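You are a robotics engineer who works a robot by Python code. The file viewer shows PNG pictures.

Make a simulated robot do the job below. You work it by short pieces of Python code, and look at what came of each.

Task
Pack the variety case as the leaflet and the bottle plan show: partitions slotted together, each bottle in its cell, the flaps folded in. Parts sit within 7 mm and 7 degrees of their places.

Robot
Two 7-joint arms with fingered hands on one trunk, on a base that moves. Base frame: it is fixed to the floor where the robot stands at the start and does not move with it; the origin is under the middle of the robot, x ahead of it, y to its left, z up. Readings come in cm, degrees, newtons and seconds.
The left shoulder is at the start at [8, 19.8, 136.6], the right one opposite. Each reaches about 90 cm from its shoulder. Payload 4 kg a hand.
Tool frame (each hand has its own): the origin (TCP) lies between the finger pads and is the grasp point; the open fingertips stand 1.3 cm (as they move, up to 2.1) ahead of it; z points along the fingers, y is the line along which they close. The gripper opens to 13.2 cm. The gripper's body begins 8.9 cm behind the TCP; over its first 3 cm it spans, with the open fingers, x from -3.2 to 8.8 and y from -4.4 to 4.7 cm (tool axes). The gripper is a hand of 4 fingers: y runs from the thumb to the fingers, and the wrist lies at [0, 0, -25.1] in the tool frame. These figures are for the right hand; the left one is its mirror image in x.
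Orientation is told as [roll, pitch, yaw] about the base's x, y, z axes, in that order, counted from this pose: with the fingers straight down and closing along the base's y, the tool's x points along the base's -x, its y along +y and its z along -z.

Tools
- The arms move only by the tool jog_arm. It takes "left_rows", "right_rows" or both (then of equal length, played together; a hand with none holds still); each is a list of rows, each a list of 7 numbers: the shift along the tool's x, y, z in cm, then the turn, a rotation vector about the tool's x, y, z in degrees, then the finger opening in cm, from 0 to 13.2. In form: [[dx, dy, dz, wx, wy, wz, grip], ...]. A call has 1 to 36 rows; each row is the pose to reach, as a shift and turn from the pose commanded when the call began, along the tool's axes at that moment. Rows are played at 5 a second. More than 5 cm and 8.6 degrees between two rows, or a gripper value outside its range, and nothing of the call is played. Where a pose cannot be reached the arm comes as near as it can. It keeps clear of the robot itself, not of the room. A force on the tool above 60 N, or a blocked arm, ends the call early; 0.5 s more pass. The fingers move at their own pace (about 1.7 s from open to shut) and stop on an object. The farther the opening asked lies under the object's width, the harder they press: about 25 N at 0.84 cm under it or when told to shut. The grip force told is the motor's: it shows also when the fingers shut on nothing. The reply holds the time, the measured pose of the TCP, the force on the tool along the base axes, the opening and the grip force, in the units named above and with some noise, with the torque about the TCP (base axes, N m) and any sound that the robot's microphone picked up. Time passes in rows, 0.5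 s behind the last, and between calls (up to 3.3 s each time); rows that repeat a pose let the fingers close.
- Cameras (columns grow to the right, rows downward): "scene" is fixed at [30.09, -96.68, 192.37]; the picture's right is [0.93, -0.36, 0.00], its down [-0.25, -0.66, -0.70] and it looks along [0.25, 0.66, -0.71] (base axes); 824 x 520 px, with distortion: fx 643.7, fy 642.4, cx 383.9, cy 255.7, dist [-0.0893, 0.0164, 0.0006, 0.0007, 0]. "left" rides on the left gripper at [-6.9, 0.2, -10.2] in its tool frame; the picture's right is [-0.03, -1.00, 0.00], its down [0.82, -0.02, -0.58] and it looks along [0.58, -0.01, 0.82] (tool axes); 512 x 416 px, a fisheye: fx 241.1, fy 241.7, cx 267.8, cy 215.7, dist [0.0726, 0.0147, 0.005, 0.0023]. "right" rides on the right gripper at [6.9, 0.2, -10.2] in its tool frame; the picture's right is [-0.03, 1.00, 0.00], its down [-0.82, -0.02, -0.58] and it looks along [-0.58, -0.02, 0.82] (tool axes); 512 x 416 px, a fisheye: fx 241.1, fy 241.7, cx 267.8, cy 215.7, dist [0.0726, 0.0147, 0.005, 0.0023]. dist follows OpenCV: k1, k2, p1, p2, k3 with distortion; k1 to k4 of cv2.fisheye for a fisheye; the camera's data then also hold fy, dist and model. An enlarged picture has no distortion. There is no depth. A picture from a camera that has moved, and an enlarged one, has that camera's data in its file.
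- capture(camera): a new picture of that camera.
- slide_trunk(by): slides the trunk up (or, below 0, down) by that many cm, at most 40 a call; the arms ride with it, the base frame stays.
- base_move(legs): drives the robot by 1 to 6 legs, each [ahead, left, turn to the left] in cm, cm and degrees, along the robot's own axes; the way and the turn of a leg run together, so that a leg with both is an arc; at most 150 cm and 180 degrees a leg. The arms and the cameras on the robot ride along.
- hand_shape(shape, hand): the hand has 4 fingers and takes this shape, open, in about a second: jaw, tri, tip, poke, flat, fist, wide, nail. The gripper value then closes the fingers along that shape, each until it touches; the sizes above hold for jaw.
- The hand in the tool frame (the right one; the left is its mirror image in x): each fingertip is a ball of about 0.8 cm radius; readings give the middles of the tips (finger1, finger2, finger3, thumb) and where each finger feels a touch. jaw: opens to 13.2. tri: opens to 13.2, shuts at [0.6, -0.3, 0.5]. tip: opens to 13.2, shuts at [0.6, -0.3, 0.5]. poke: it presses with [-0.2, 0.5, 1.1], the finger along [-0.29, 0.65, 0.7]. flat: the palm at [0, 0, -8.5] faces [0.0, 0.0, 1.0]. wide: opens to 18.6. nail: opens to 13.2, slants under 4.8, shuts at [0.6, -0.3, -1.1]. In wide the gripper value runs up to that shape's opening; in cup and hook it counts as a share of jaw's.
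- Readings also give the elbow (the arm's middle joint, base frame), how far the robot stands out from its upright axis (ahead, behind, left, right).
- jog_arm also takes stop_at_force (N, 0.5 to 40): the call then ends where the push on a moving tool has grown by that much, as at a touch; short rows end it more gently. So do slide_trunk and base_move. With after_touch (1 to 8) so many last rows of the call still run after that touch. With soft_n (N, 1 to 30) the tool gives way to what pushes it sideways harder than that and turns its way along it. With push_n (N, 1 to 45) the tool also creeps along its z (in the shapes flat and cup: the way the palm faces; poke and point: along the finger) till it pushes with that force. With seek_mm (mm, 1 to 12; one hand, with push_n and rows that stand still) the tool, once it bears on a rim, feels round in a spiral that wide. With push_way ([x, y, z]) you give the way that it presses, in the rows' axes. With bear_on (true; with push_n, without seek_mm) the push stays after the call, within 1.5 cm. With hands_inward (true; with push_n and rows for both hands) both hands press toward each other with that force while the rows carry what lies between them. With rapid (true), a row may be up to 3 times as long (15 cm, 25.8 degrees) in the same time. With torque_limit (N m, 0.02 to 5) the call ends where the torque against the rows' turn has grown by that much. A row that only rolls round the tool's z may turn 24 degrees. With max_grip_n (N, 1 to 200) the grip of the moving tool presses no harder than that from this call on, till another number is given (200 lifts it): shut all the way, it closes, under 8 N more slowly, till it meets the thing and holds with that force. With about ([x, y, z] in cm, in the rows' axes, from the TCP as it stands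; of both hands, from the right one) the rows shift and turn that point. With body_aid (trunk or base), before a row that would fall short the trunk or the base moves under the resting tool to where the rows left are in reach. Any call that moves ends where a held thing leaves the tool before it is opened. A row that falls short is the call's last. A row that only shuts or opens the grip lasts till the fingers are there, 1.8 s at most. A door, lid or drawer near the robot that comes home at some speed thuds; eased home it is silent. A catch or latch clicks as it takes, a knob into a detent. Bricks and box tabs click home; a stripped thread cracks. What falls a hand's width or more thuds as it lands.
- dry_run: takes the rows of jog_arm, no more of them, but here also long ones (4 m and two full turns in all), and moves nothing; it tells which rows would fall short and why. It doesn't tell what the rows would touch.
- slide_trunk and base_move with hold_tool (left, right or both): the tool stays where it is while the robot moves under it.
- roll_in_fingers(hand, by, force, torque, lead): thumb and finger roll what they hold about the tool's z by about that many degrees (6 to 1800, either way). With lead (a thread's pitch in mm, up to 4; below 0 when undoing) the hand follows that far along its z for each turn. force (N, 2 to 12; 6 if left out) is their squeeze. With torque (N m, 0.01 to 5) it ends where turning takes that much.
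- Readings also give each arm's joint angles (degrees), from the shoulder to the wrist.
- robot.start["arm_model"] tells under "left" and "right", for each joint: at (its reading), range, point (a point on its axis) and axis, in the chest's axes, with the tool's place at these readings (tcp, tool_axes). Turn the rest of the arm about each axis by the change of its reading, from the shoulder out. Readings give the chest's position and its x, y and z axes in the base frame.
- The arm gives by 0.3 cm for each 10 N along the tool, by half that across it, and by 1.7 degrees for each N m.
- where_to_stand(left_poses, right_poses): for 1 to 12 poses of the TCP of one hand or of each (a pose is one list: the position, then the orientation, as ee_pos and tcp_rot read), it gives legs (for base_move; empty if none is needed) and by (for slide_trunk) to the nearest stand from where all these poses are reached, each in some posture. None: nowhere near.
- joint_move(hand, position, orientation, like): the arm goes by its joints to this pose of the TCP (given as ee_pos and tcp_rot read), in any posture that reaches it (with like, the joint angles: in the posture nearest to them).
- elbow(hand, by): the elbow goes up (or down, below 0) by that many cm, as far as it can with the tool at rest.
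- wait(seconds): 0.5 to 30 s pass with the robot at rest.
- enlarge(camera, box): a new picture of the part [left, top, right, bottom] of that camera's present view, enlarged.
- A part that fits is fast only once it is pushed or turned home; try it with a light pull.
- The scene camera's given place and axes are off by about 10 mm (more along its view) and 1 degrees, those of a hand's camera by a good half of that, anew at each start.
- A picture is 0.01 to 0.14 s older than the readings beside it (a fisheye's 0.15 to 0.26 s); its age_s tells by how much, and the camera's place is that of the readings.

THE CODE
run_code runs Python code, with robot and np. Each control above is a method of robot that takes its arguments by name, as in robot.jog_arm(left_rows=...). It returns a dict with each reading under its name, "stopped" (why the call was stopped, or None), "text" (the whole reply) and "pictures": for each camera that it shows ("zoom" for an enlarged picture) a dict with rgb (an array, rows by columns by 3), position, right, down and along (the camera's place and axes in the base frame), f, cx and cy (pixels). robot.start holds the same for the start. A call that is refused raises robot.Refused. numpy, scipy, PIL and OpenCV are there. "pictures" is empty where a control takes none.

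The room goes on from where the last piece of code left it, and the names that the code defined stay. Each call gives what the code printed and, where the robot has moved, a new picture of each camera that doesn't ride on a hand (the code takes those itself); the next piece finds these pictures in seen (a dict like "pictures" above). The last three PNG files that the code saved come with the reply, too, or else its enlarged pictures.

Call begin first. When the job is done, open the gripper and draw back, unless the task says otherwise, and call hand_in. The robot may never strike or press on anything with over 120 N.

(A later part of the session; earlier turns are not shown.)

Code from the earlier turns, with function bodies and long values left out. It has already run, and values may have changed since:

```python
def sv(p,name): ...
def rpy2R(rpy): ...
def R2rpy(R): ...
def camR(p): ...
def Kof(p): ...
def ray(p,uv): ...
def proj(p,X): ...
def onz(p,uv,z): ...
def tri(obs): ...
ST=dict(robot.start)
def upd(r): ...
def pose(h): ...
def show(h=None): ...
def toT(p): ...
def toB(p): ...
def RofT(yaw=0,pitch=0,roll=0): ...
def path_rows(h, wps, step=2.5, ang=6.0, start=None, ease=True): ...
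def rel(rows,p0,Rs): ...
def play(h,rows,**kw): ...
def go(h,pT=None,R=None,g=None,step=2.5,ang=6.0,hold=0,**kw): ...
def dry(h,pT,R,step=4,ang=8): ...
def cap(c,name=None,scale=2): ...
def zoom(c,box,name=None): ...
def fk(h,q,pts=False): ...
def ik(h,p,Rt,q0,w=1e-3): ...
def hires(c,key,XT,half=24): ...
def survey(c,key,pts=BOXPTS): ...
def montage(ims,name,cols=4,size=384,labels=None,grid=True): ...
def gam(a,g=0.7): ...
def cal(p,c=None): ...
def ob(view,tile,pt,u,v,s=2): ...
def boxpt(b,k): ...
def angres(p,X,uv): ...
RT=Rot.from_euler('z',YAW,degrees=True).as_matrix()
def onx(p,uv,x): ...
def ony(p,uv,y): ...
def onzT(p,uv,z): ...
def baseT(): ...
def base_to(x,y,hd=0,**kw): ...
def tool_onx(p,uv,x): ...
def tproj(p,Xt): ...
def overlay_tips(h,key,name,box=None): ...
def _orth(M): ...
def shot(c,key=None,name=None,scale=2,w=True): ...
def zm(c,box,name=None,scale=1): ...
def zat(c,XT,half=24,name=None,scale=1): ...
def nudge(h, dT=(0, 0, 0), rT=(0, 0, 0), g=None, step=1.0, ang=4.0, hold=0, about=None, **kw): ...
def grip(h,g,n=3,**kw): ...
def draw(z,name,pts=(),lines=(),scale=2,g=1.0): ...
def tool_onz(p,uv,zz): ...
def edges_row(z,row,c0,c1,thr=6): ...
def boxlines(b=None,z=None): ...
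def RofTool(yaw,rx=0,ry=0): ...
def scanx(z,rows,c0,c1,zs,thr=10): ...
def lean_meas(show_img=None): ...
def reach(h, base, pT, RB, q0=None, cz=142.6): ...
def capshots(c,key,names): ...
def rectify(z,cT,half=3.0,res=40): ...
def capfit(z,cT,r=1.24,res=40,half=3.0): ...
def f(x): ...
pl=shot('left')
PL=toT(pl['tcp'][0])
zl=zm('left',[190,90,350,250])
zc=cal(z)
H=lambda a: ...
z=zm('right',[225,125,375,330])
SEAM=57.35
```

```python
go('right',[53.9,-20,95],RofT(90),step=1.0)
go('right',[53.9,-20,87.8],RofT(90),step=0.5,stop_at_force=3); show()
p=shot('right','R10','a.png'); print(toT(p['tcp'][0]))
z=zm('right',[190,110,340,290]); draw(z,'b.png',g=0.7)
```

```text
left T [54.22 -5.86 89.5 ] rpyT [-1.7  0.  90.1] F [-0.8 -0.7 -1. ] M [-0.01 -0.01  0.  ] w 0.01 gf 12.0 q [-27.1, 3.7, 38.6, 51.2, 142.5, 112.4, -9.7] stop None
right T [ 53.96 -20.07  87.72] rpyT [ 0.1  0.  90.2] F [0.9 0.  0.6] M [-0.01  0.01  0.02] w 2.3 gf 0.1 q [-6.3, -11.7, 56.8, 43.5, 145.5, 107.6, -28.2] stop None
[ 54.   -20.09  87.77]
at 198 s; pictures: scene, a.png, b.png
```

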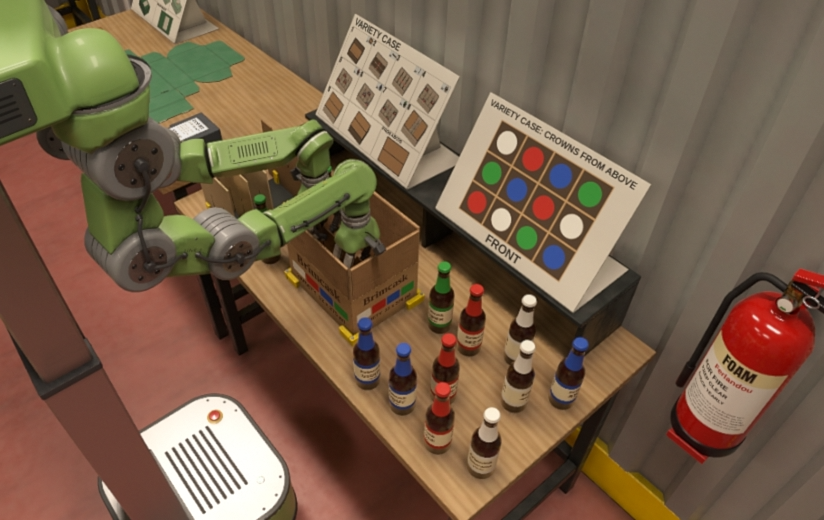

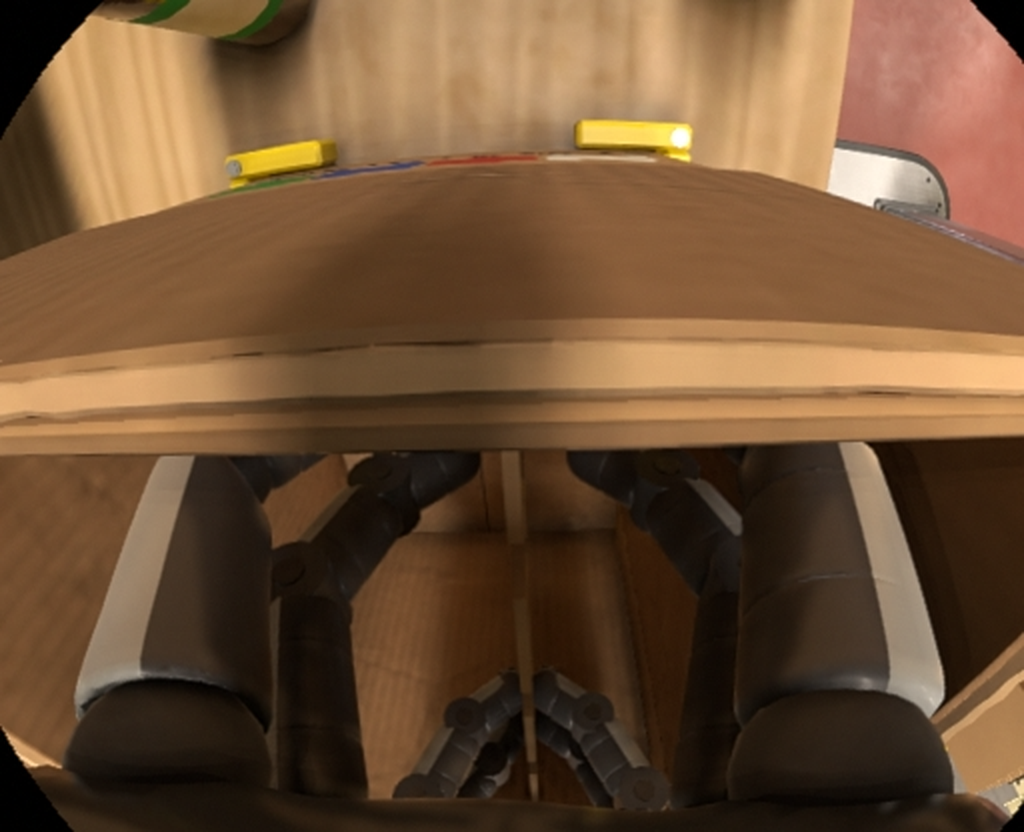

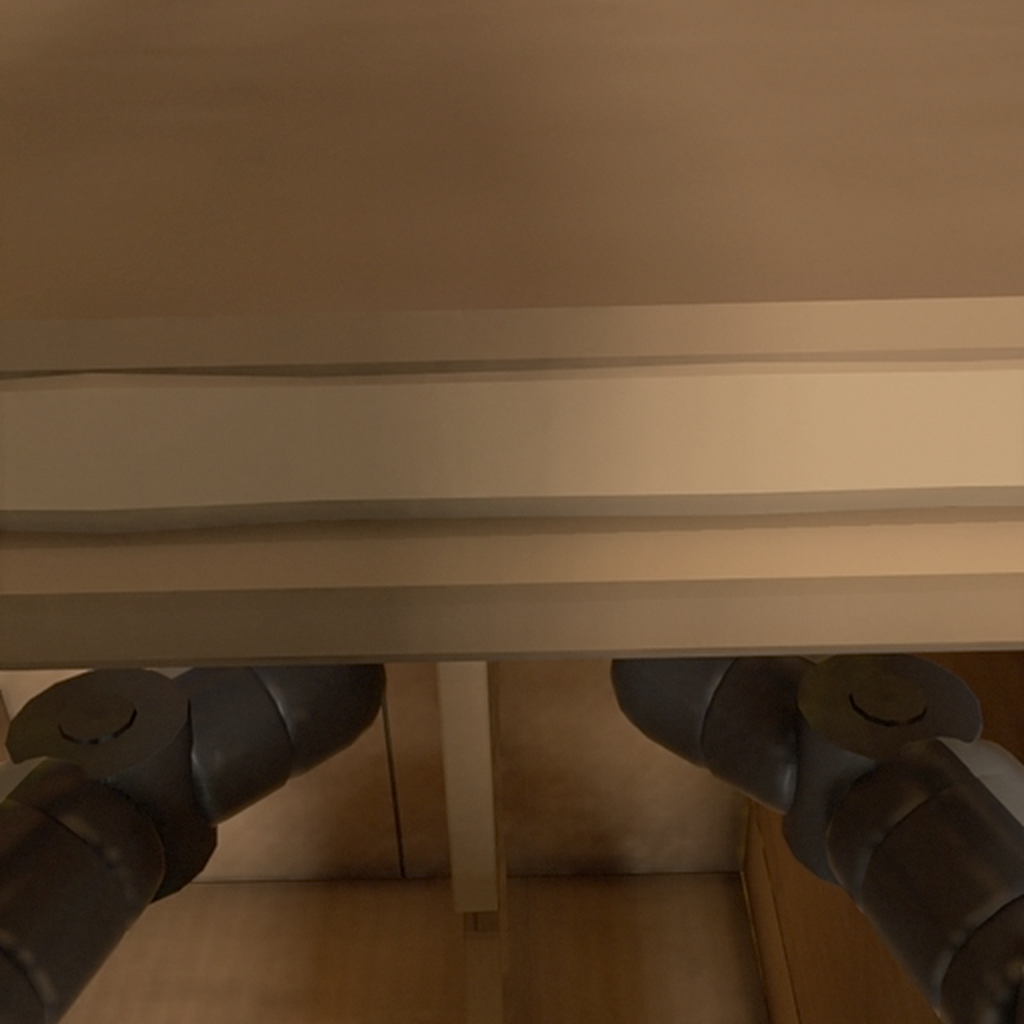

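```python
zc=cal(z); P=toT(p['tcp'][0])
T=onzT(zc,H([(441,680),(488,680),(456,905),(497,905)]),91.2); print(T)
print('seam',onzT(zc,H([(386,720),(401,870)]),72.7))
print('front tip inner',onzT(zc,H([(612,675)]),P[2]-0.5),'back tip inner',onzT(zc,H([(386,680)]),P[2]-0.5))
face=T[1,0]+0.53*(91.2-(P[2]-0.5))/18.5; inner=onzT(zc,H([(612,675)]),P[2]-0.5)[0]; print('gap',face-inner)
nudge('right',(face-inner-0.03,0,0),step=0.1,stop_at_force=3); show('right')
p=shot('right','R11'); z=zm('right',[190,180,340,330]); draw(z,'b.png',g=0.7)
```

```text
[[ 54.23 -21.26  91.2 ]
 [ 53.93 -21.25  91.2 ]
 [ 54.25 -19.17  91.2 ]
 [ 53.95 -19.16  91.2 ]]
seam [[57.48 -5.47 72.7 ]
 [57.52 -0.08 72.7 ]]
front tip inner [ 52.86 -18.2   87.27] back tip inner [ 55.18 -18.19  87.27]
gap 1.1869327489837147
right T [ 54.92 -20.06  87.64] rpyT [ 0.1  0.  90.2] F [ 0.6  1.1 -1.1] M [0.01 0.01 0.  ] w 2.3 gf 0.0 q [-6.1, -8.6, 55.1, 41.6, 145.8, 107.0, -28.1] stop None
at 202 s; pictures: scene, b.png
```

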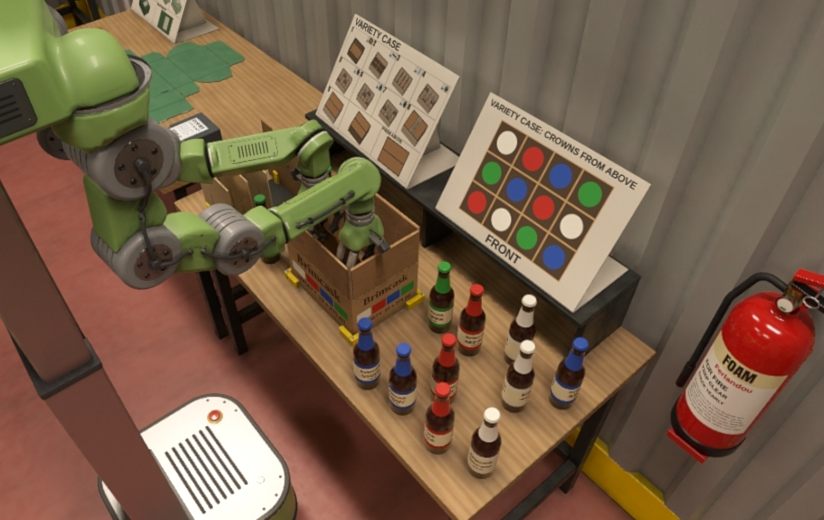

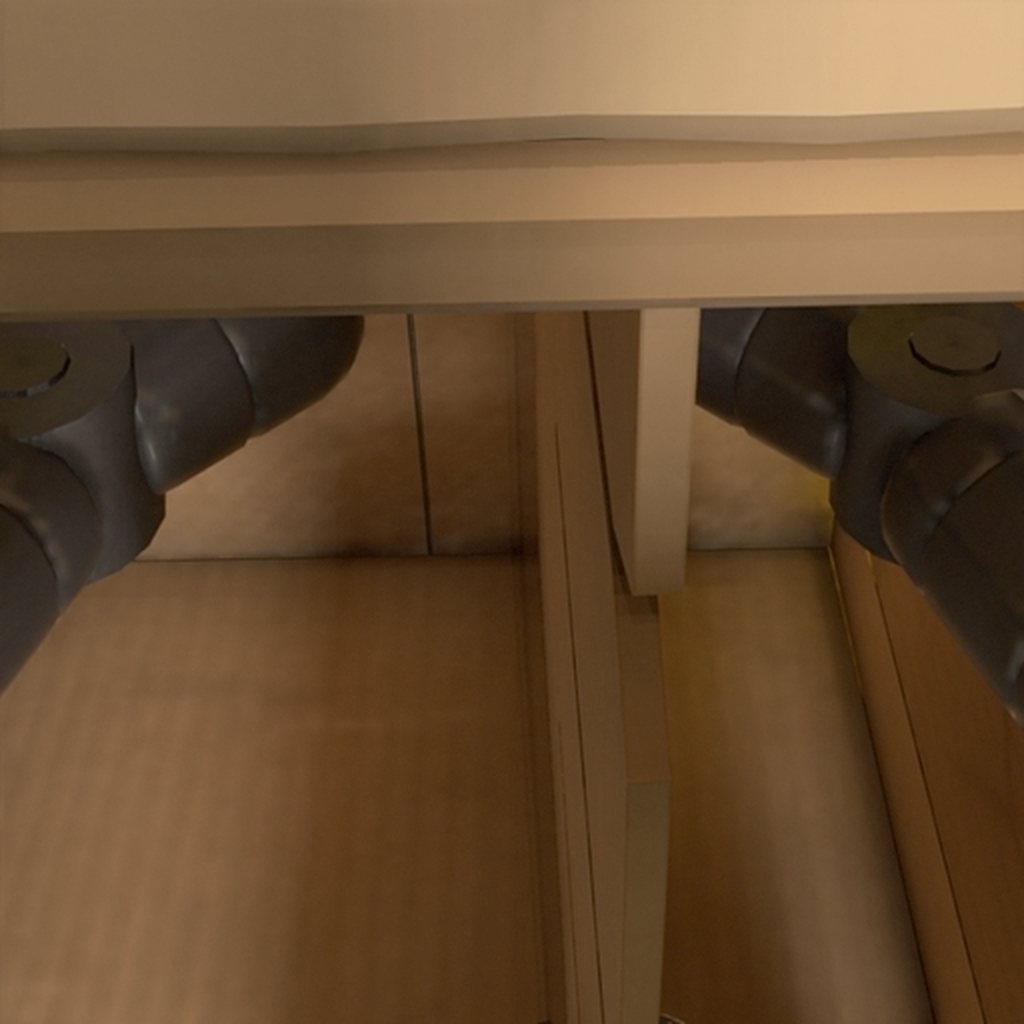

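```python
grip('left',0.0,n=2,max_grip_n=3)
grip('left',0.7,n=3); upd(robot.wait(seconds=1)); grip('left',2.0,n=3); upd(robot.wait(seconds=2))
p=shot('right','R12'); z=zm('right',[190,180,340,330]); draw(z,'b.png',g=0.7)
scanx(z,[180,250],195,360,[72.7,91.2],9)
pl=shot('left',None,'a.png')
```

```text
180 [(204.8, 52), (208.0, 48), (264.6, 9), (275.3, 15), (298.9, 42), (301.3, 37), (321.9, 66), (350.8, 101)]
     z 72.7 x [57.46 57.32 54.91 54.45 53.45 53.35 52.47 51.23] y -5.7
     z 91.2 x [55.33 55.29 54.68 54.56 54.3  54.28 54.05 53.73] y -21.0
250 [(211.0, 33), (214.0, 28), (277.2, 23), (286.2, 20), (287.9, 22), (306.7, 35), (309.2, 39), (320.9, 31), (347.0, 31)]
     z 72.7 x [57.45 57.31 54.42 54.01 53.93 53.07 52.96 52.42 51.23] y -1.6
     z 91.2 x [55.33 55.29 54.55 54.45 54.43 54.21 54.18 54.04 53.73] y -20.0
at 210 s; pictures: scene, b.png, a.png
```

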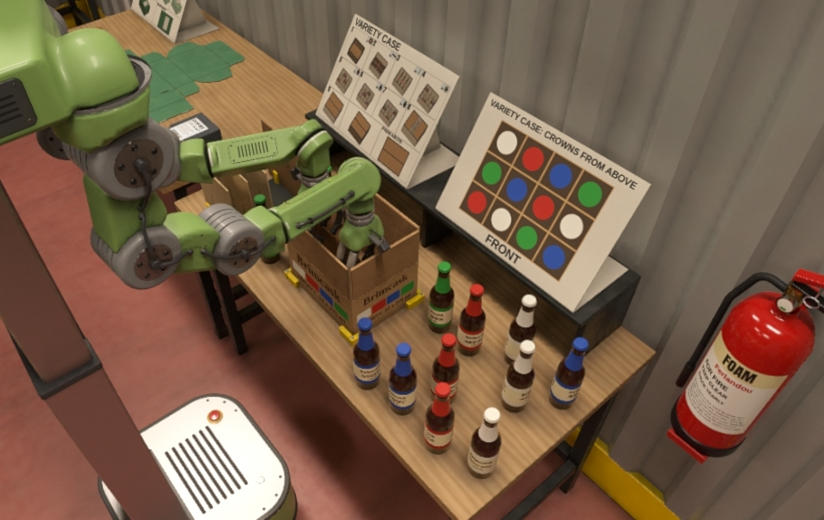

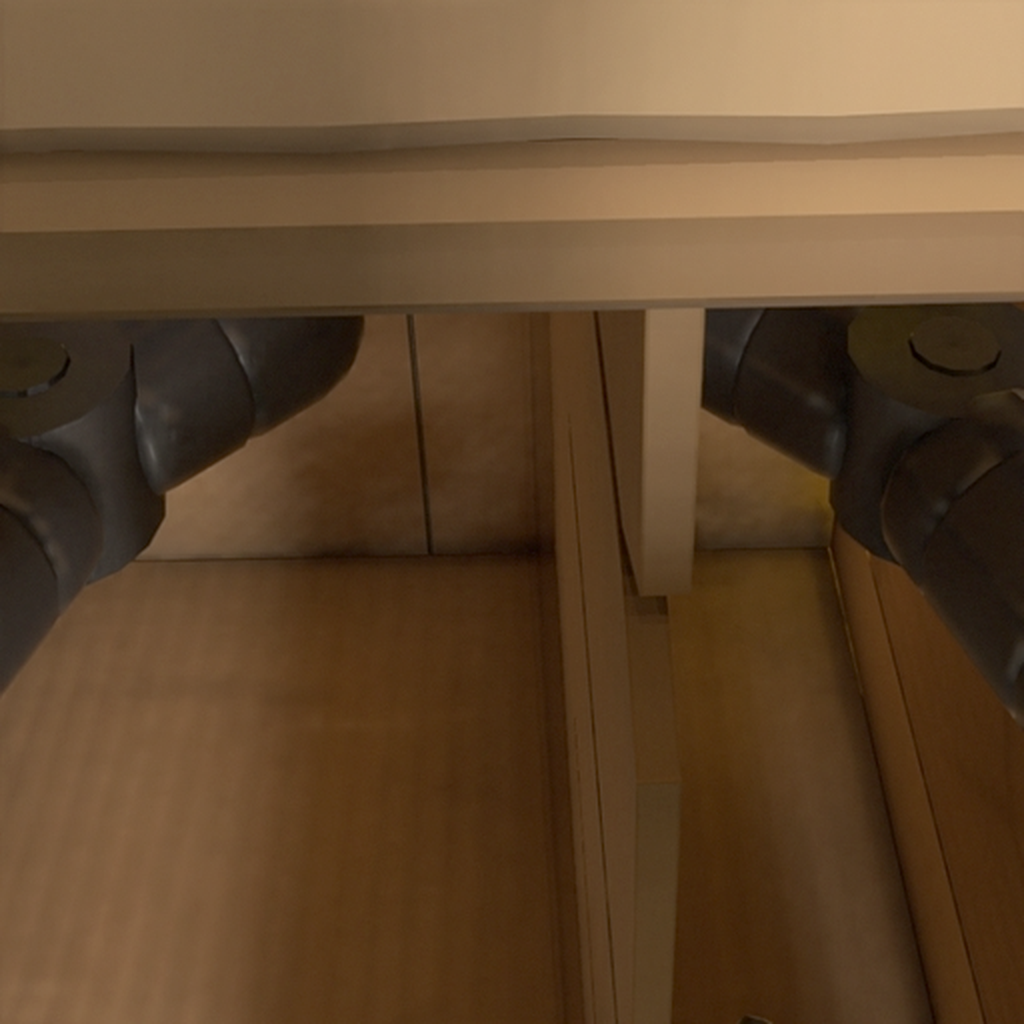

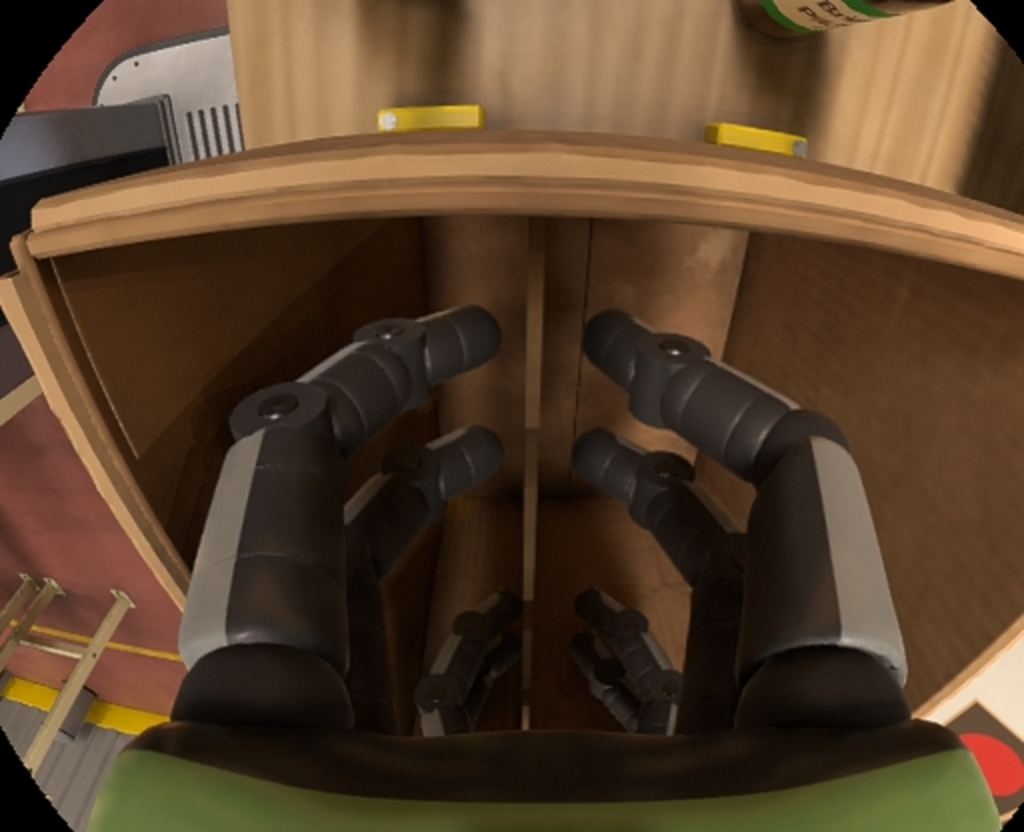

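```python
nudge('left',(0,0,4),step=0.5)
go('left',[54.5,-5,104],RofT(90),step=1.5)
print(dry('left',[65.6,33.75,101],RofT(90)))
go('left',[60,15,104],RofT(90),step=2)
go('left',[65.6,33.75,101],RofT(90),step=2)
go('left',[65.6,33.75,94.5],RofT(90),step=1.5); show()
p=shot('left',None); print(toT(p['tcp'][0]))
z=zm('left',[215,110,325,270]); draw(z,'a.png',pts=[[65.8,27.5+d,91.6] for d in(-7.16,-5.4,-0.88,0.88,5.4,7.16,12.26)])
p=shot('right'); zr=zm('right',[190,180,340,330]); scanx(zr,[180,250],195,360,[72.7,91.2],18)
```

```text
every row is in reach
left fingertips at the last pose, as now bent (base frame): [[48.5, 54.6, 100.2], [49.7, 51.2, 100.3], [53.1, 52.3, 100.3], [51.9, 55.7, 100.3]]
left T [65.54 33.71 94.56] rpyT [-0.   0.1 90. ] F [-0.   0.2 -1. ] M [ 0.05 -0.03 -0.01] w 1.9 gf 0.1 q [19.5, 32.8, 27.5, 29.1, 145.3, 108.5, -54.3] stop None
right T [ 55.04 -19.95  87.71] rpyT [ 0.1  0.1 90.2] F [-0.   0.9 -0.9] M [0.03 0.02 0.  ] w 2.3 gf 0.2 q [-6.1, -8.8, 55.3, 41.8, 145.8, 107.0, -28.1] stop None
[65.55 33.77 94.54]
180 [(205.0, 55), (208.1, 42), (299.3, 36), (301.9, 37), (321.2, 80), (350.1, 96)]
     z 72.7 x [57.48 57.34 53.46 53.35 52.52 51.29] y -5.7
     z 91.2 x [55.38 55.34 54.34 54.32 54.1  53.79] y -20.9
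250 [(211.1, 51), (213.9, 34), (277.8, 18), (307.0, 38), (309.8, 35), (320.1, 79), (346.6, 41)]
     z 72.7 x [57.47 57.34 54.42 53.08 52.95 52.48 51.26] y -1.5
     z 91.2 x [55.38 55.34 54.59 54.25 54.21 54.09 53.78] y -19.8
at 223 s; pictures: scene, a.png
```

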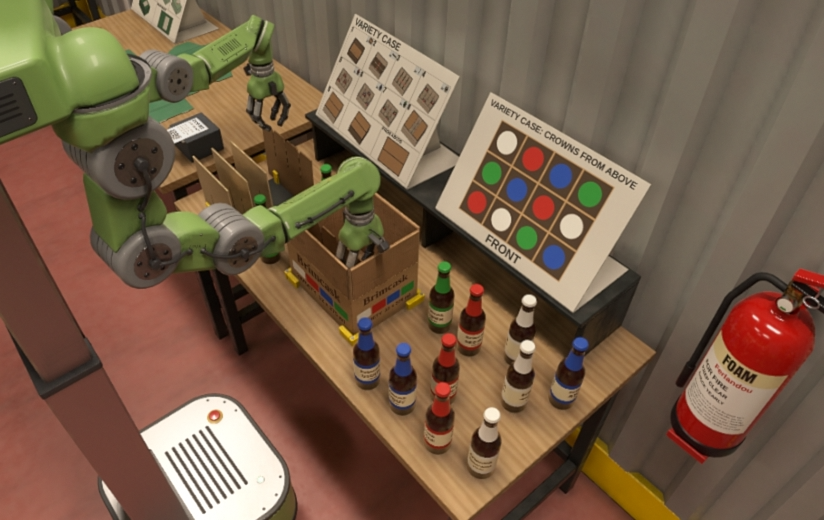

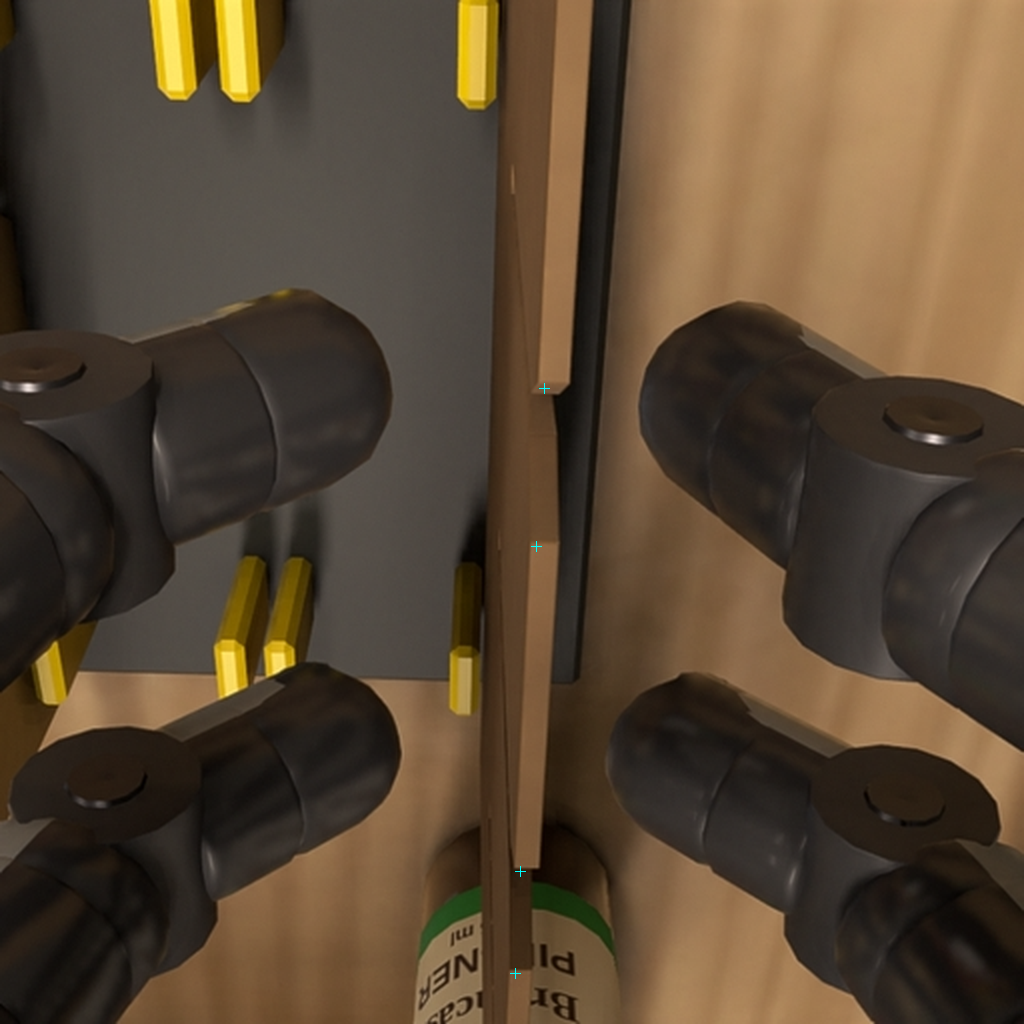

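```python
nudge('left',(0,0.05,-4.1),step=0.7,stop_at_force=4)
grip('left',0.7,max_grip_n=15); r=grip('left',0.0,n=5,max_grip_n=15); print(r['left_width'],r['left_gripper_force'],r.get('left_touch'))
p=shot('left'); GZ=toT(p['tcp'][0]); print(GZ)
nudge('left',(0,0,6),step=0.6); show('left')
go('left',[65,33.8,115.2],RofT(90),step=2); show('left')
p=shot('left',None,'b.png')
z=zm('left',[225,40,315,270],'a.png',2)
d_top=91.6-GZ[2]
for row in(15,190,230,365,480):
    e=edges_row(z,row,235,295,12); print(row,[(float(a),b) for a,b in e])
    uv=[(c,row) for c,_ in e]; print('   top',tool_onz(z,uv,-d_top)[:,1],tool_onz(z,uv,-d_top)[0,0].round(1),' bottom',tool_onz(z,uv,18.5-d_top)[:,1],tool_onz(z,uv,18.5-d_top)[0,0].round(1))
```

```text
0.01 14.7 [[-1.9, 0.1, 0.51], [1.8, 0.22, 0.42], [1.76, -0.05, 0.51], [-1.84, -0.2, 0.53]]
[65.59 33.93 90.38]
left T [65.68 33.82 96.5 ] rpyT [ 0.  0. 90.] F [ 0.3  0.1 -0.2] M [-0.03  0.03 -0.01] w 0.01 gf 15.2 q [19.6, 31.9, 30.5, 29.9, 143.3, 112.4, -56.3] stop None
left T [ 64.99  33.73 115.14] rpyT [ 0.  0. 90.] F [-0.1  0.3 -0.7] M [0.01 0.01 0.03] w 0.06 gf 15.1 q [19.8, 31.7, 59.7, 19.3, 123.8, 143.1, -76.0] stop None
15 [(264.8, 12)]
   top [0.16] -7.4  bottom [-0.12] -8.6
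190 [(253.7, 65), (269.9, 68), (279.1, 68), (281.1, 146)]
   top [ 0.25 -0.04 -0.2  -0.24] -4.9  bottom [ 0.14 -0.73 -1.23 -1.34] -1.3
230 [(252.7, 61), (268.0, 65), (278.7, 126)]
   top [ 0.24 -0.04 -0.24] -4.3  bottom [ 0.13 -0.74 -1.34] 0.8
365 [(237.0, 29), (239.5, 68), (242.9, 52), (246.2, 63), (249.8, 17), (261.7, 41), (264.9, 38), (267.9, 34), (271.0, 47), (273.1, 69), (280.0, 43), (285.9, 18)]
   top [ 0.5   0.45  0.37  0.3   0.22 -0.05 -0.12 -0.18 -0.25 -0.3  -0.45 -0.58] -1.3  bottom [ 0.91  0.74  0.51  0.29  0.05 -0.75 -0.97 -1.17 -1.38 -1.52 -1.99 -2.38] 9.7
480 [(246.6, 15), (256.2, 26), (262.8, 82), (276.7, 37), (285.0, 17)]
   top [ 0.2  -0.05 -0.22 -0.59 -0.81] 2.2  bottom [ 0.01 -0.77 -1.3  -2.42 -3.08] 20.4
at 234 s; pictures: scene, b.png, a.png
```

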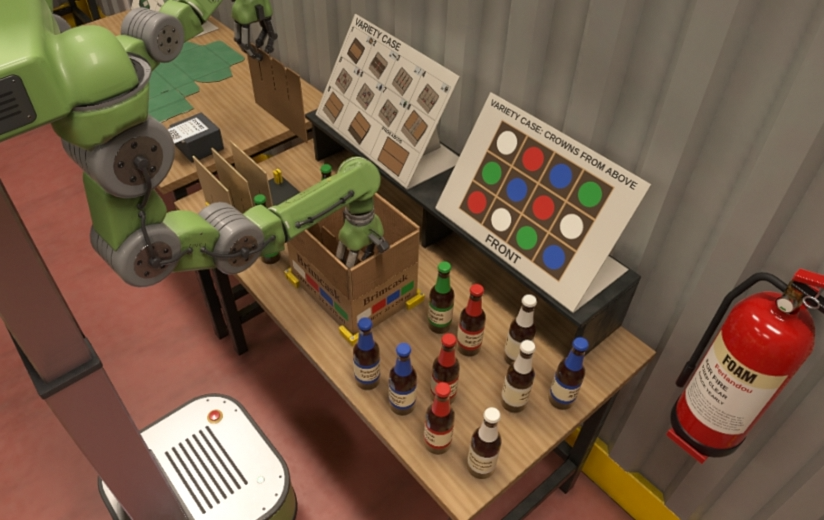

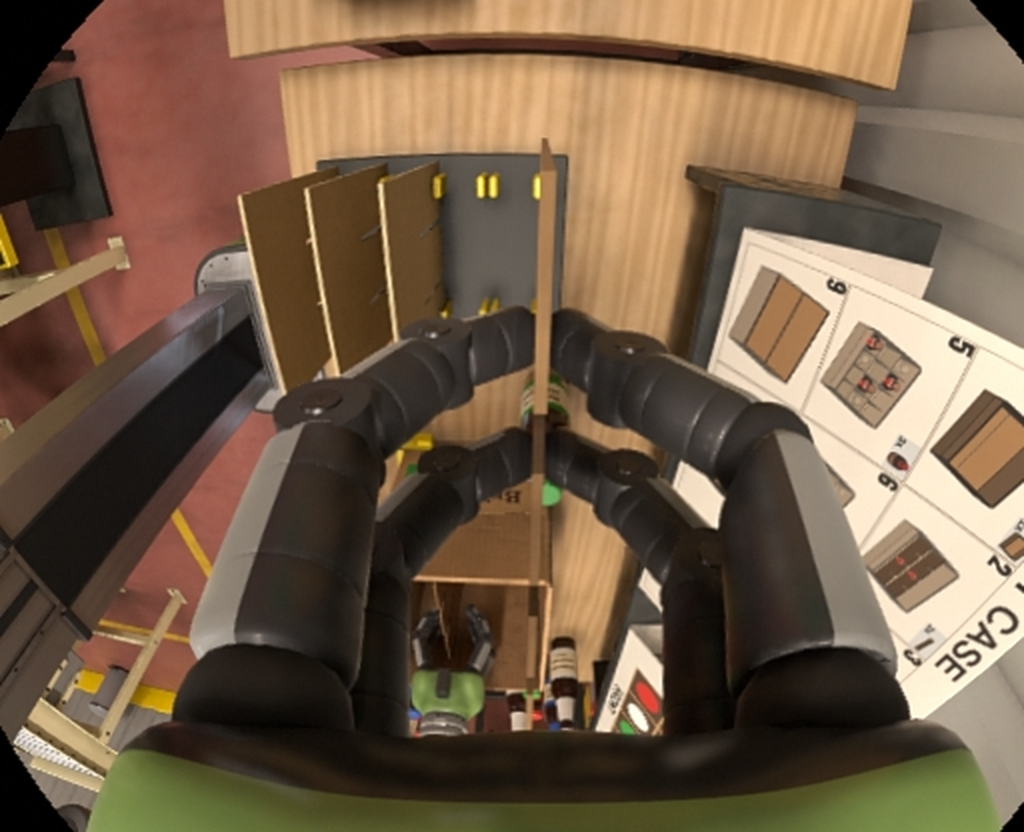

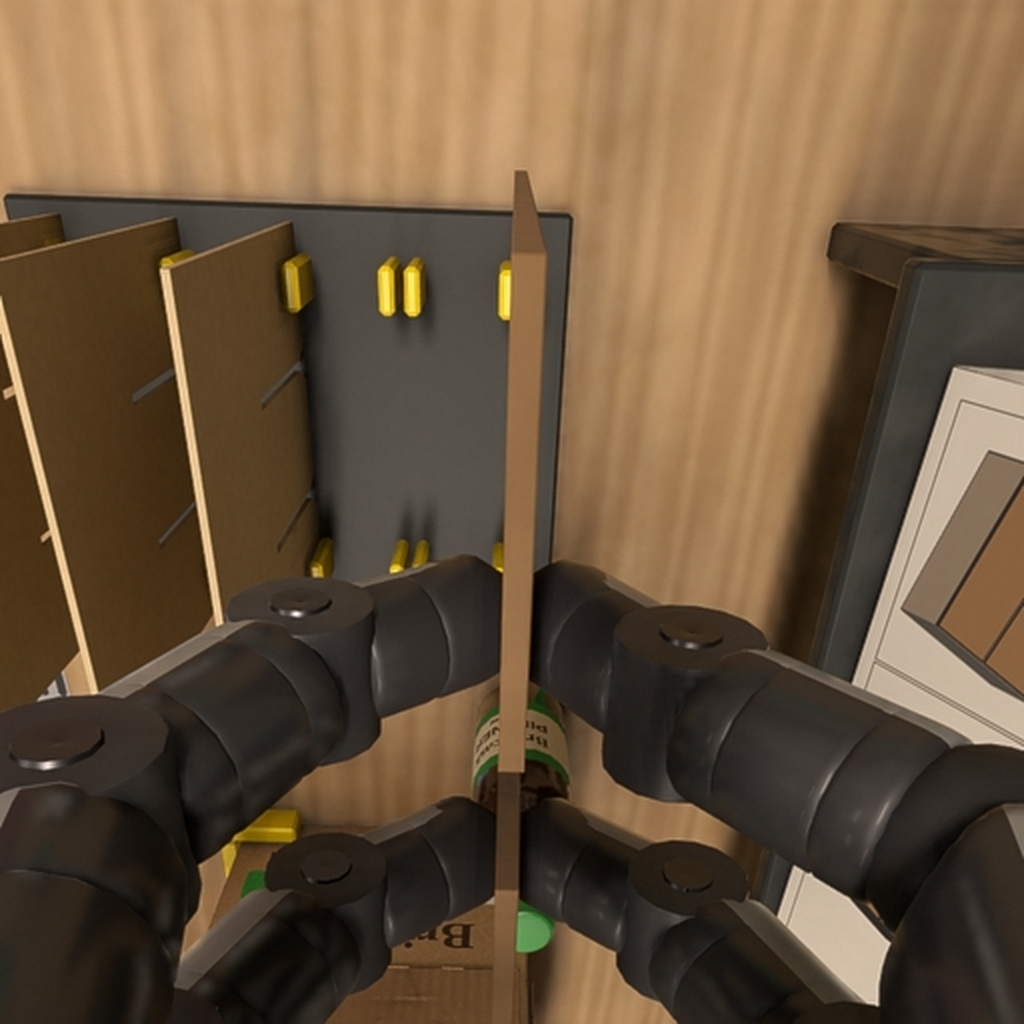

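```python
print('bottom',tool_onz(z,H([(515,171),(527,171)]),18.5-d_top)); print('top',tool_onz(z,H([(511,251),(547,251)]),-d_top))
print('notch',tool_onz(z,H([(510,771),(507,888)]),-d_top))
print(dry('left',[63.2,12,115.2],RofT(90)))
go('left',[63.2,12,115.2],RofT(90),step=2); show()
p=shot('left',None,'b.png')
zz=zm('left',[180,250,330,400],'a.png',2)
zat('scene',[58,-14,108],75,'c.png')
```

```text
bottom [[-5.99  0.12 17.28]
 [-6.   -0.17 17.28]]
top [[-5.94  0.25 -1.22]
 [-5.95 -0.04 -1.22]]
notch [[-0.82  0.09 -1.22]
 [ 0.92  0.07 -1.22]]
every row is in reach
left fingertips at the last pose, as now bent (base frame): [[54.6, 33.6, 114.7], [55.8, 30.2, 114.8], [57.1, 30.6, 114.7], [55.8, 34.0, 114.8]]
left T [ 63.2   12.06 115.24] rpyT [ 0.1  0.1 90.2] F [0.1 0.8 0.6] M [0.   0.01 0.  ] w 0.07 gf 14.8 q [-3.3, 16.0, 76.7, 21.1, 117.9, 150.5, -58.7] stop None
right T [ 55.04 -20.02  87.7 ] rpyT [ 0.1  0.  90.2] F [-1.1 -0.4 -0.2] M [-0.03  0.01 -0.03] w 2.3 gf 0.2 q [-6.1, -8.5, 54.8, 41.6, 146.1, 106.5, -27.9] stop None
at 238 s; pictures: scene, b.png, a.png, c.png
```

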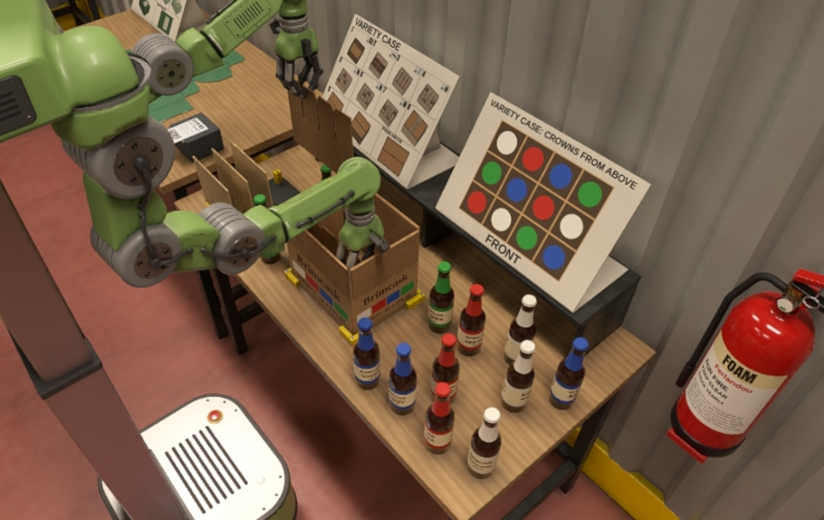

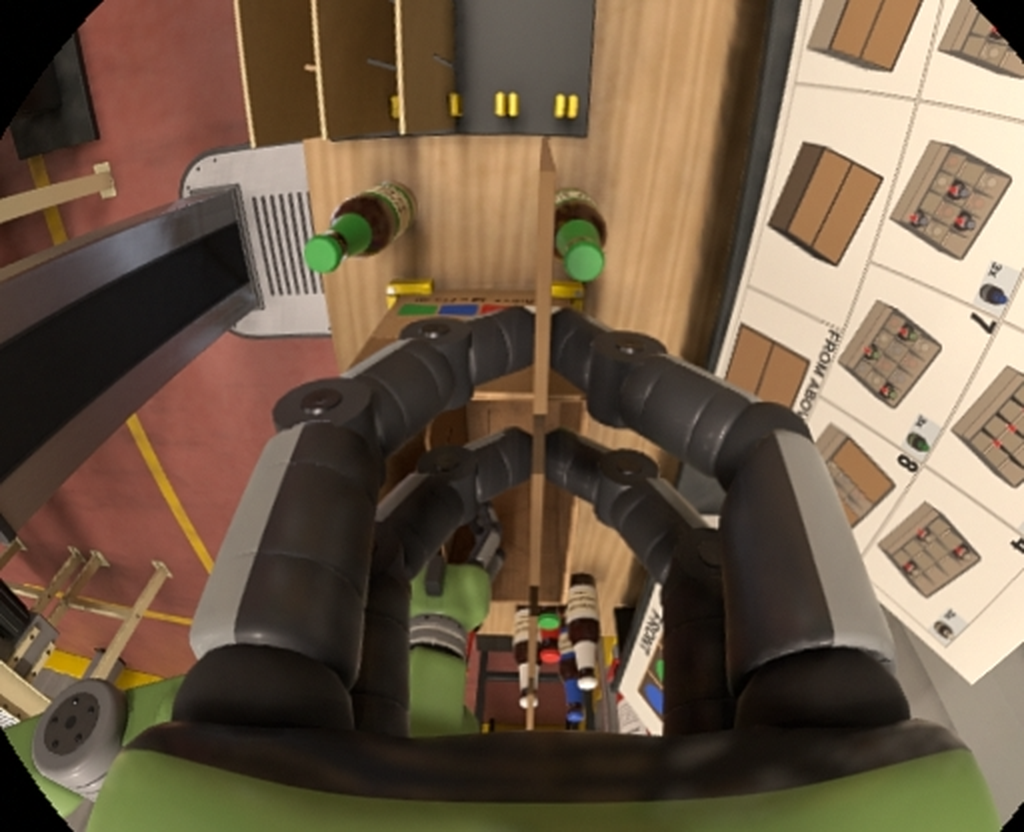

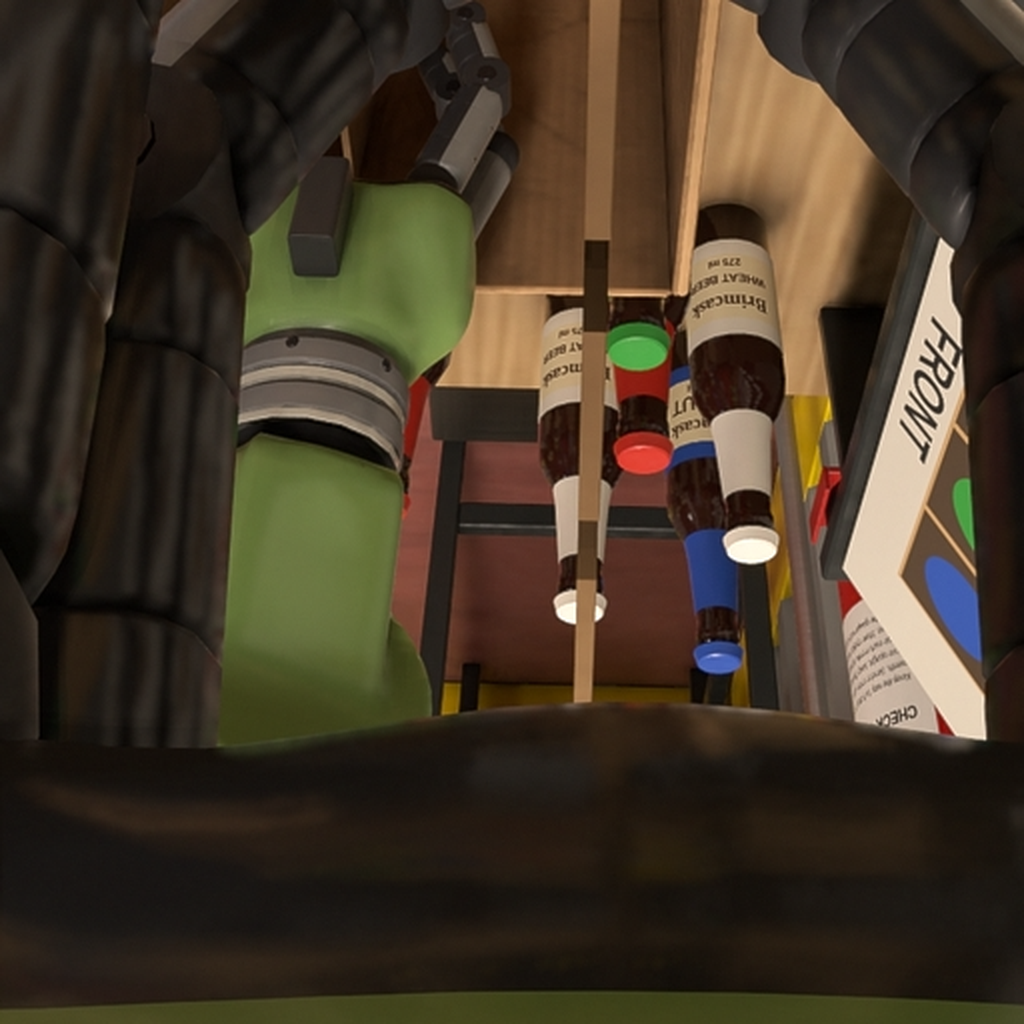

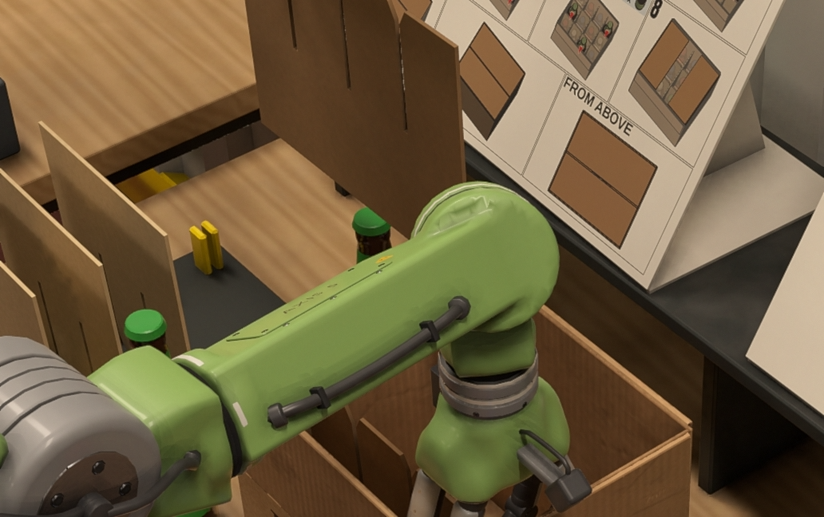

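```python
by=-12.38
def tcp_for(cT,Rg,off): return np.array(cT)-toT(Rg@np.array(off))
off=[6.3,0.0,0]
Rg=RofT(102)
go('left',tcp_for([63.2,3,115.2],Rg,off),Rg,step=1.5,ang=3)
go('left',tcp_for([62.9,by,115.2],Rg,off),Rg,step=1.0,stop_at_force=4); show('left')
go('left',tcp_for([62.9,by,109.5],Rg,off),Rg,step=0.4,stop_at_force=2.5); show('left')
if not ST['stopped']:
    P=toT(pose('left')[0]); nudge('left',(0,0,0),(0,0,-12),about=[62.9,by,P[2]],ang=1.0,stop_at_force=2.5); show('left')
p=shot('left',None,'b.png'); print(toT(p['tcp'][0]),R2rpy(RT.T@p['tcp'][1]))
zat('scene',[58,-14,102],75,'c.png')
```

```text
left T [ 61.6   -6.23 115.3 ] rpyT [  0.    0.  101.9] F [0.4 0.4 0.7] M [-0.02  0.03 -0.04] w 0.05 gf 14.9 q [-23.5, 24.5, 66.4, 22.1, 119.2, 148.7, -25.4] stop None
left T [ 61.6   -6.22 109.44] rpyT [  0.1   0.  102. ] F [ 0.   0.7 -0.7] M [-0.   -0.01  0.01] w 0.05 gf 15.4 q [-23.5, 21.2, 57.8, 30.4, 125.3, 140.9, -19.2] stop None
left T [ 62.9   -6.09 109.52] rpyT [-0.2  0.3 90.2] F [ 0.1  0.4 -0.4] M [ 0.01 -0.01  0.02] w 0.05 gf 15.2 q [-22.7, 24.2, 58.0, 24.9, 129.2, 135.8, -28.0] stop None
[ 62.92  -6.07 109.46] [-0.09  0.14 90.26]
at 253 s; pictures: scene, b.png, c.png
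```

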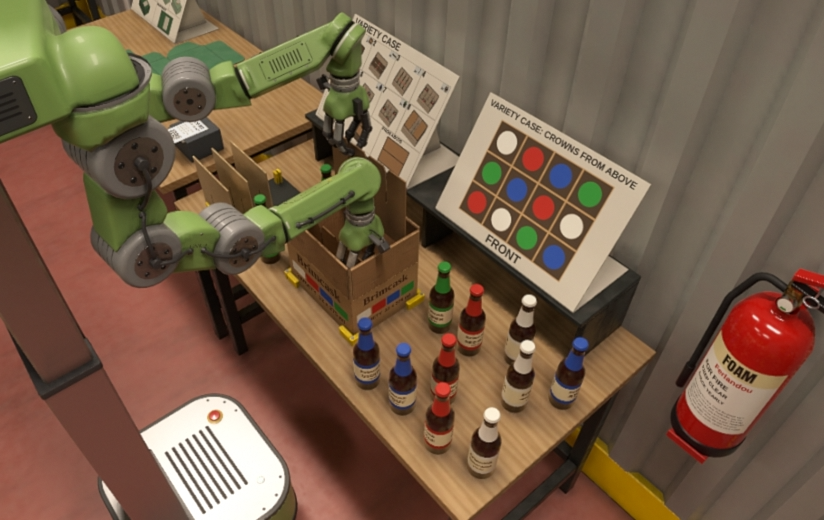

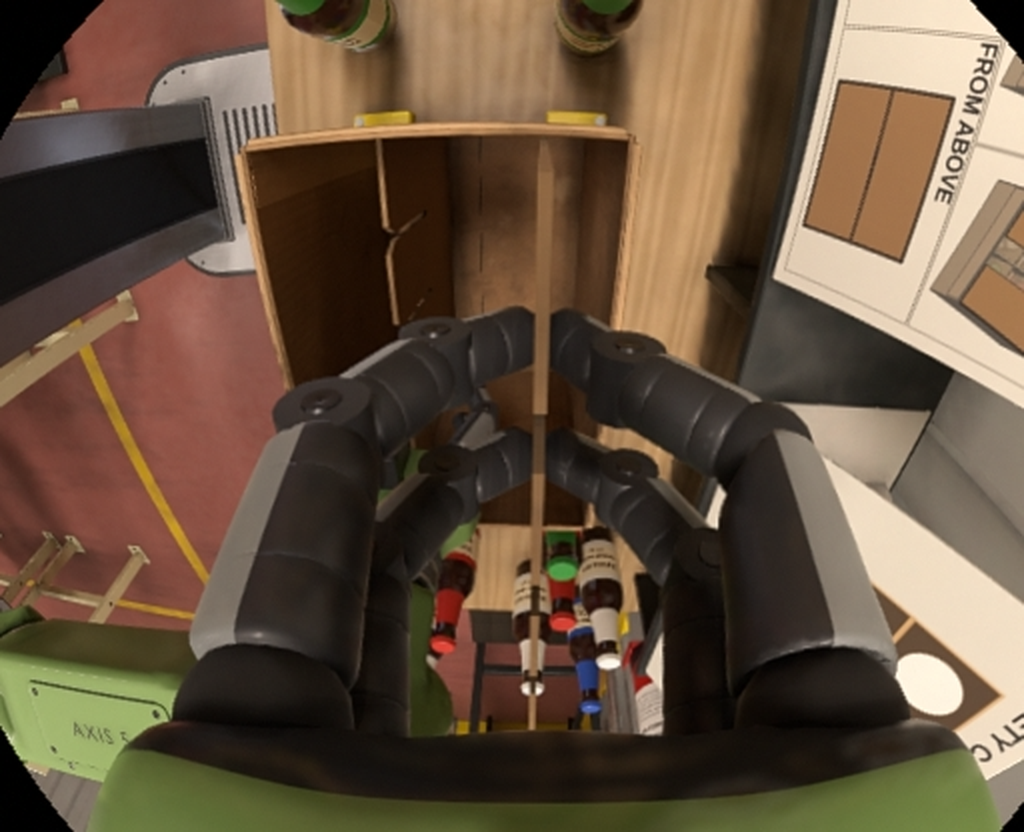

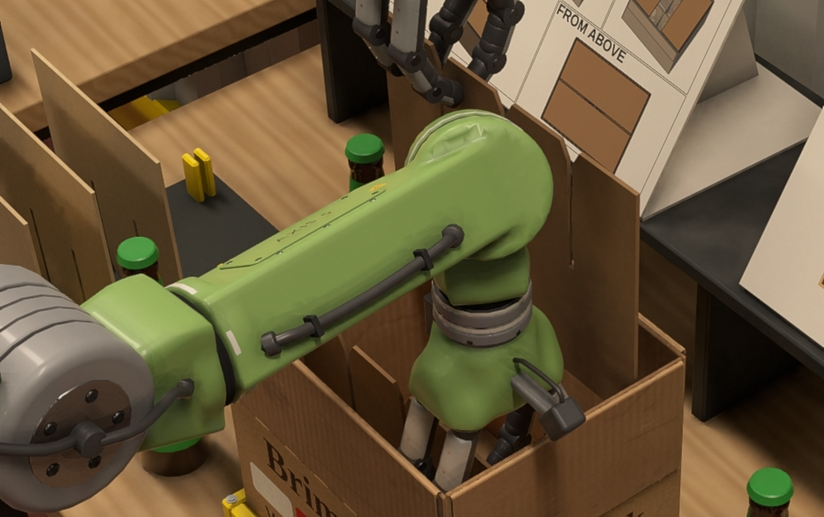

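```python
Rg=RofT(90.2)
go('left',[61.9,by+6.3,100],Rg,step=0.5,stop_at_force=3); show('left')
if not ST['stopped']: go('left',[61.2,by+6.3,96],Rg,step=0.5,stop_at_force=3); show('left')
if not ST['stopped']: go('left',[61.2,by+6.3,90.6],Rg,step=0.5,stop_at_force=3); show()
p=shot('left',None,'b.png'); print(toT(p['tcp'][0]),R2rpy(RT.T@p['tcp'][1]))
zl=zm('left',[170,90,330,250]); draw(zl,'a.png',g=0.7)
shot('right',None,'c.png')
```

```text
left T [ 61.84  -6.06 100.02] rpyT [ 0.  -0.1 89.9] F [0.7 0.7 0. ] M [-0.03  0.    0.  ] w 0.05 gf 15.0 q [-23.2, 20.4, 46.2, 32.1, 137.7, 122.1, -19.0] stop None
left T [61.17 -5.96 96.02] rpyT [-0.1 -0.2 90.4] F [-0.4 -0.4  0.1] M [-0.03 -0.03  0.01] w 0.04 gf 14.8 q [-23.4, 19.9, 40.9, 33.7, 141.3, 115.8, -14.8] stop None
left T [61.16 -6.1  90.61] rpyT [-0.1 -0.3 90.4] F [ 0.  -0.2  0.1] M [ 0.02  0.03 -0.02] w 0.05 gf 15.3 q [-23.6, 24.1, 30.5, 32.1, 146.9, 104.6, -8.9] stop None
right T [ 55.06 -20.14  87.68] rpyT [ 0.1  0.  90.2] F [-1.  -0.9 -0.5] M [ 0.03 -0.04 -0.01] w 2.3 gf 0.1 q [-6.1, -8.5, 54.8, 41.6, 146.1, 106.5, -27.9] stop None
[61.2  -6.1  90.52] [-0.16 -0.29 90.33]
at 264 s; pictures: scene, b.png, a.png, c.png
```

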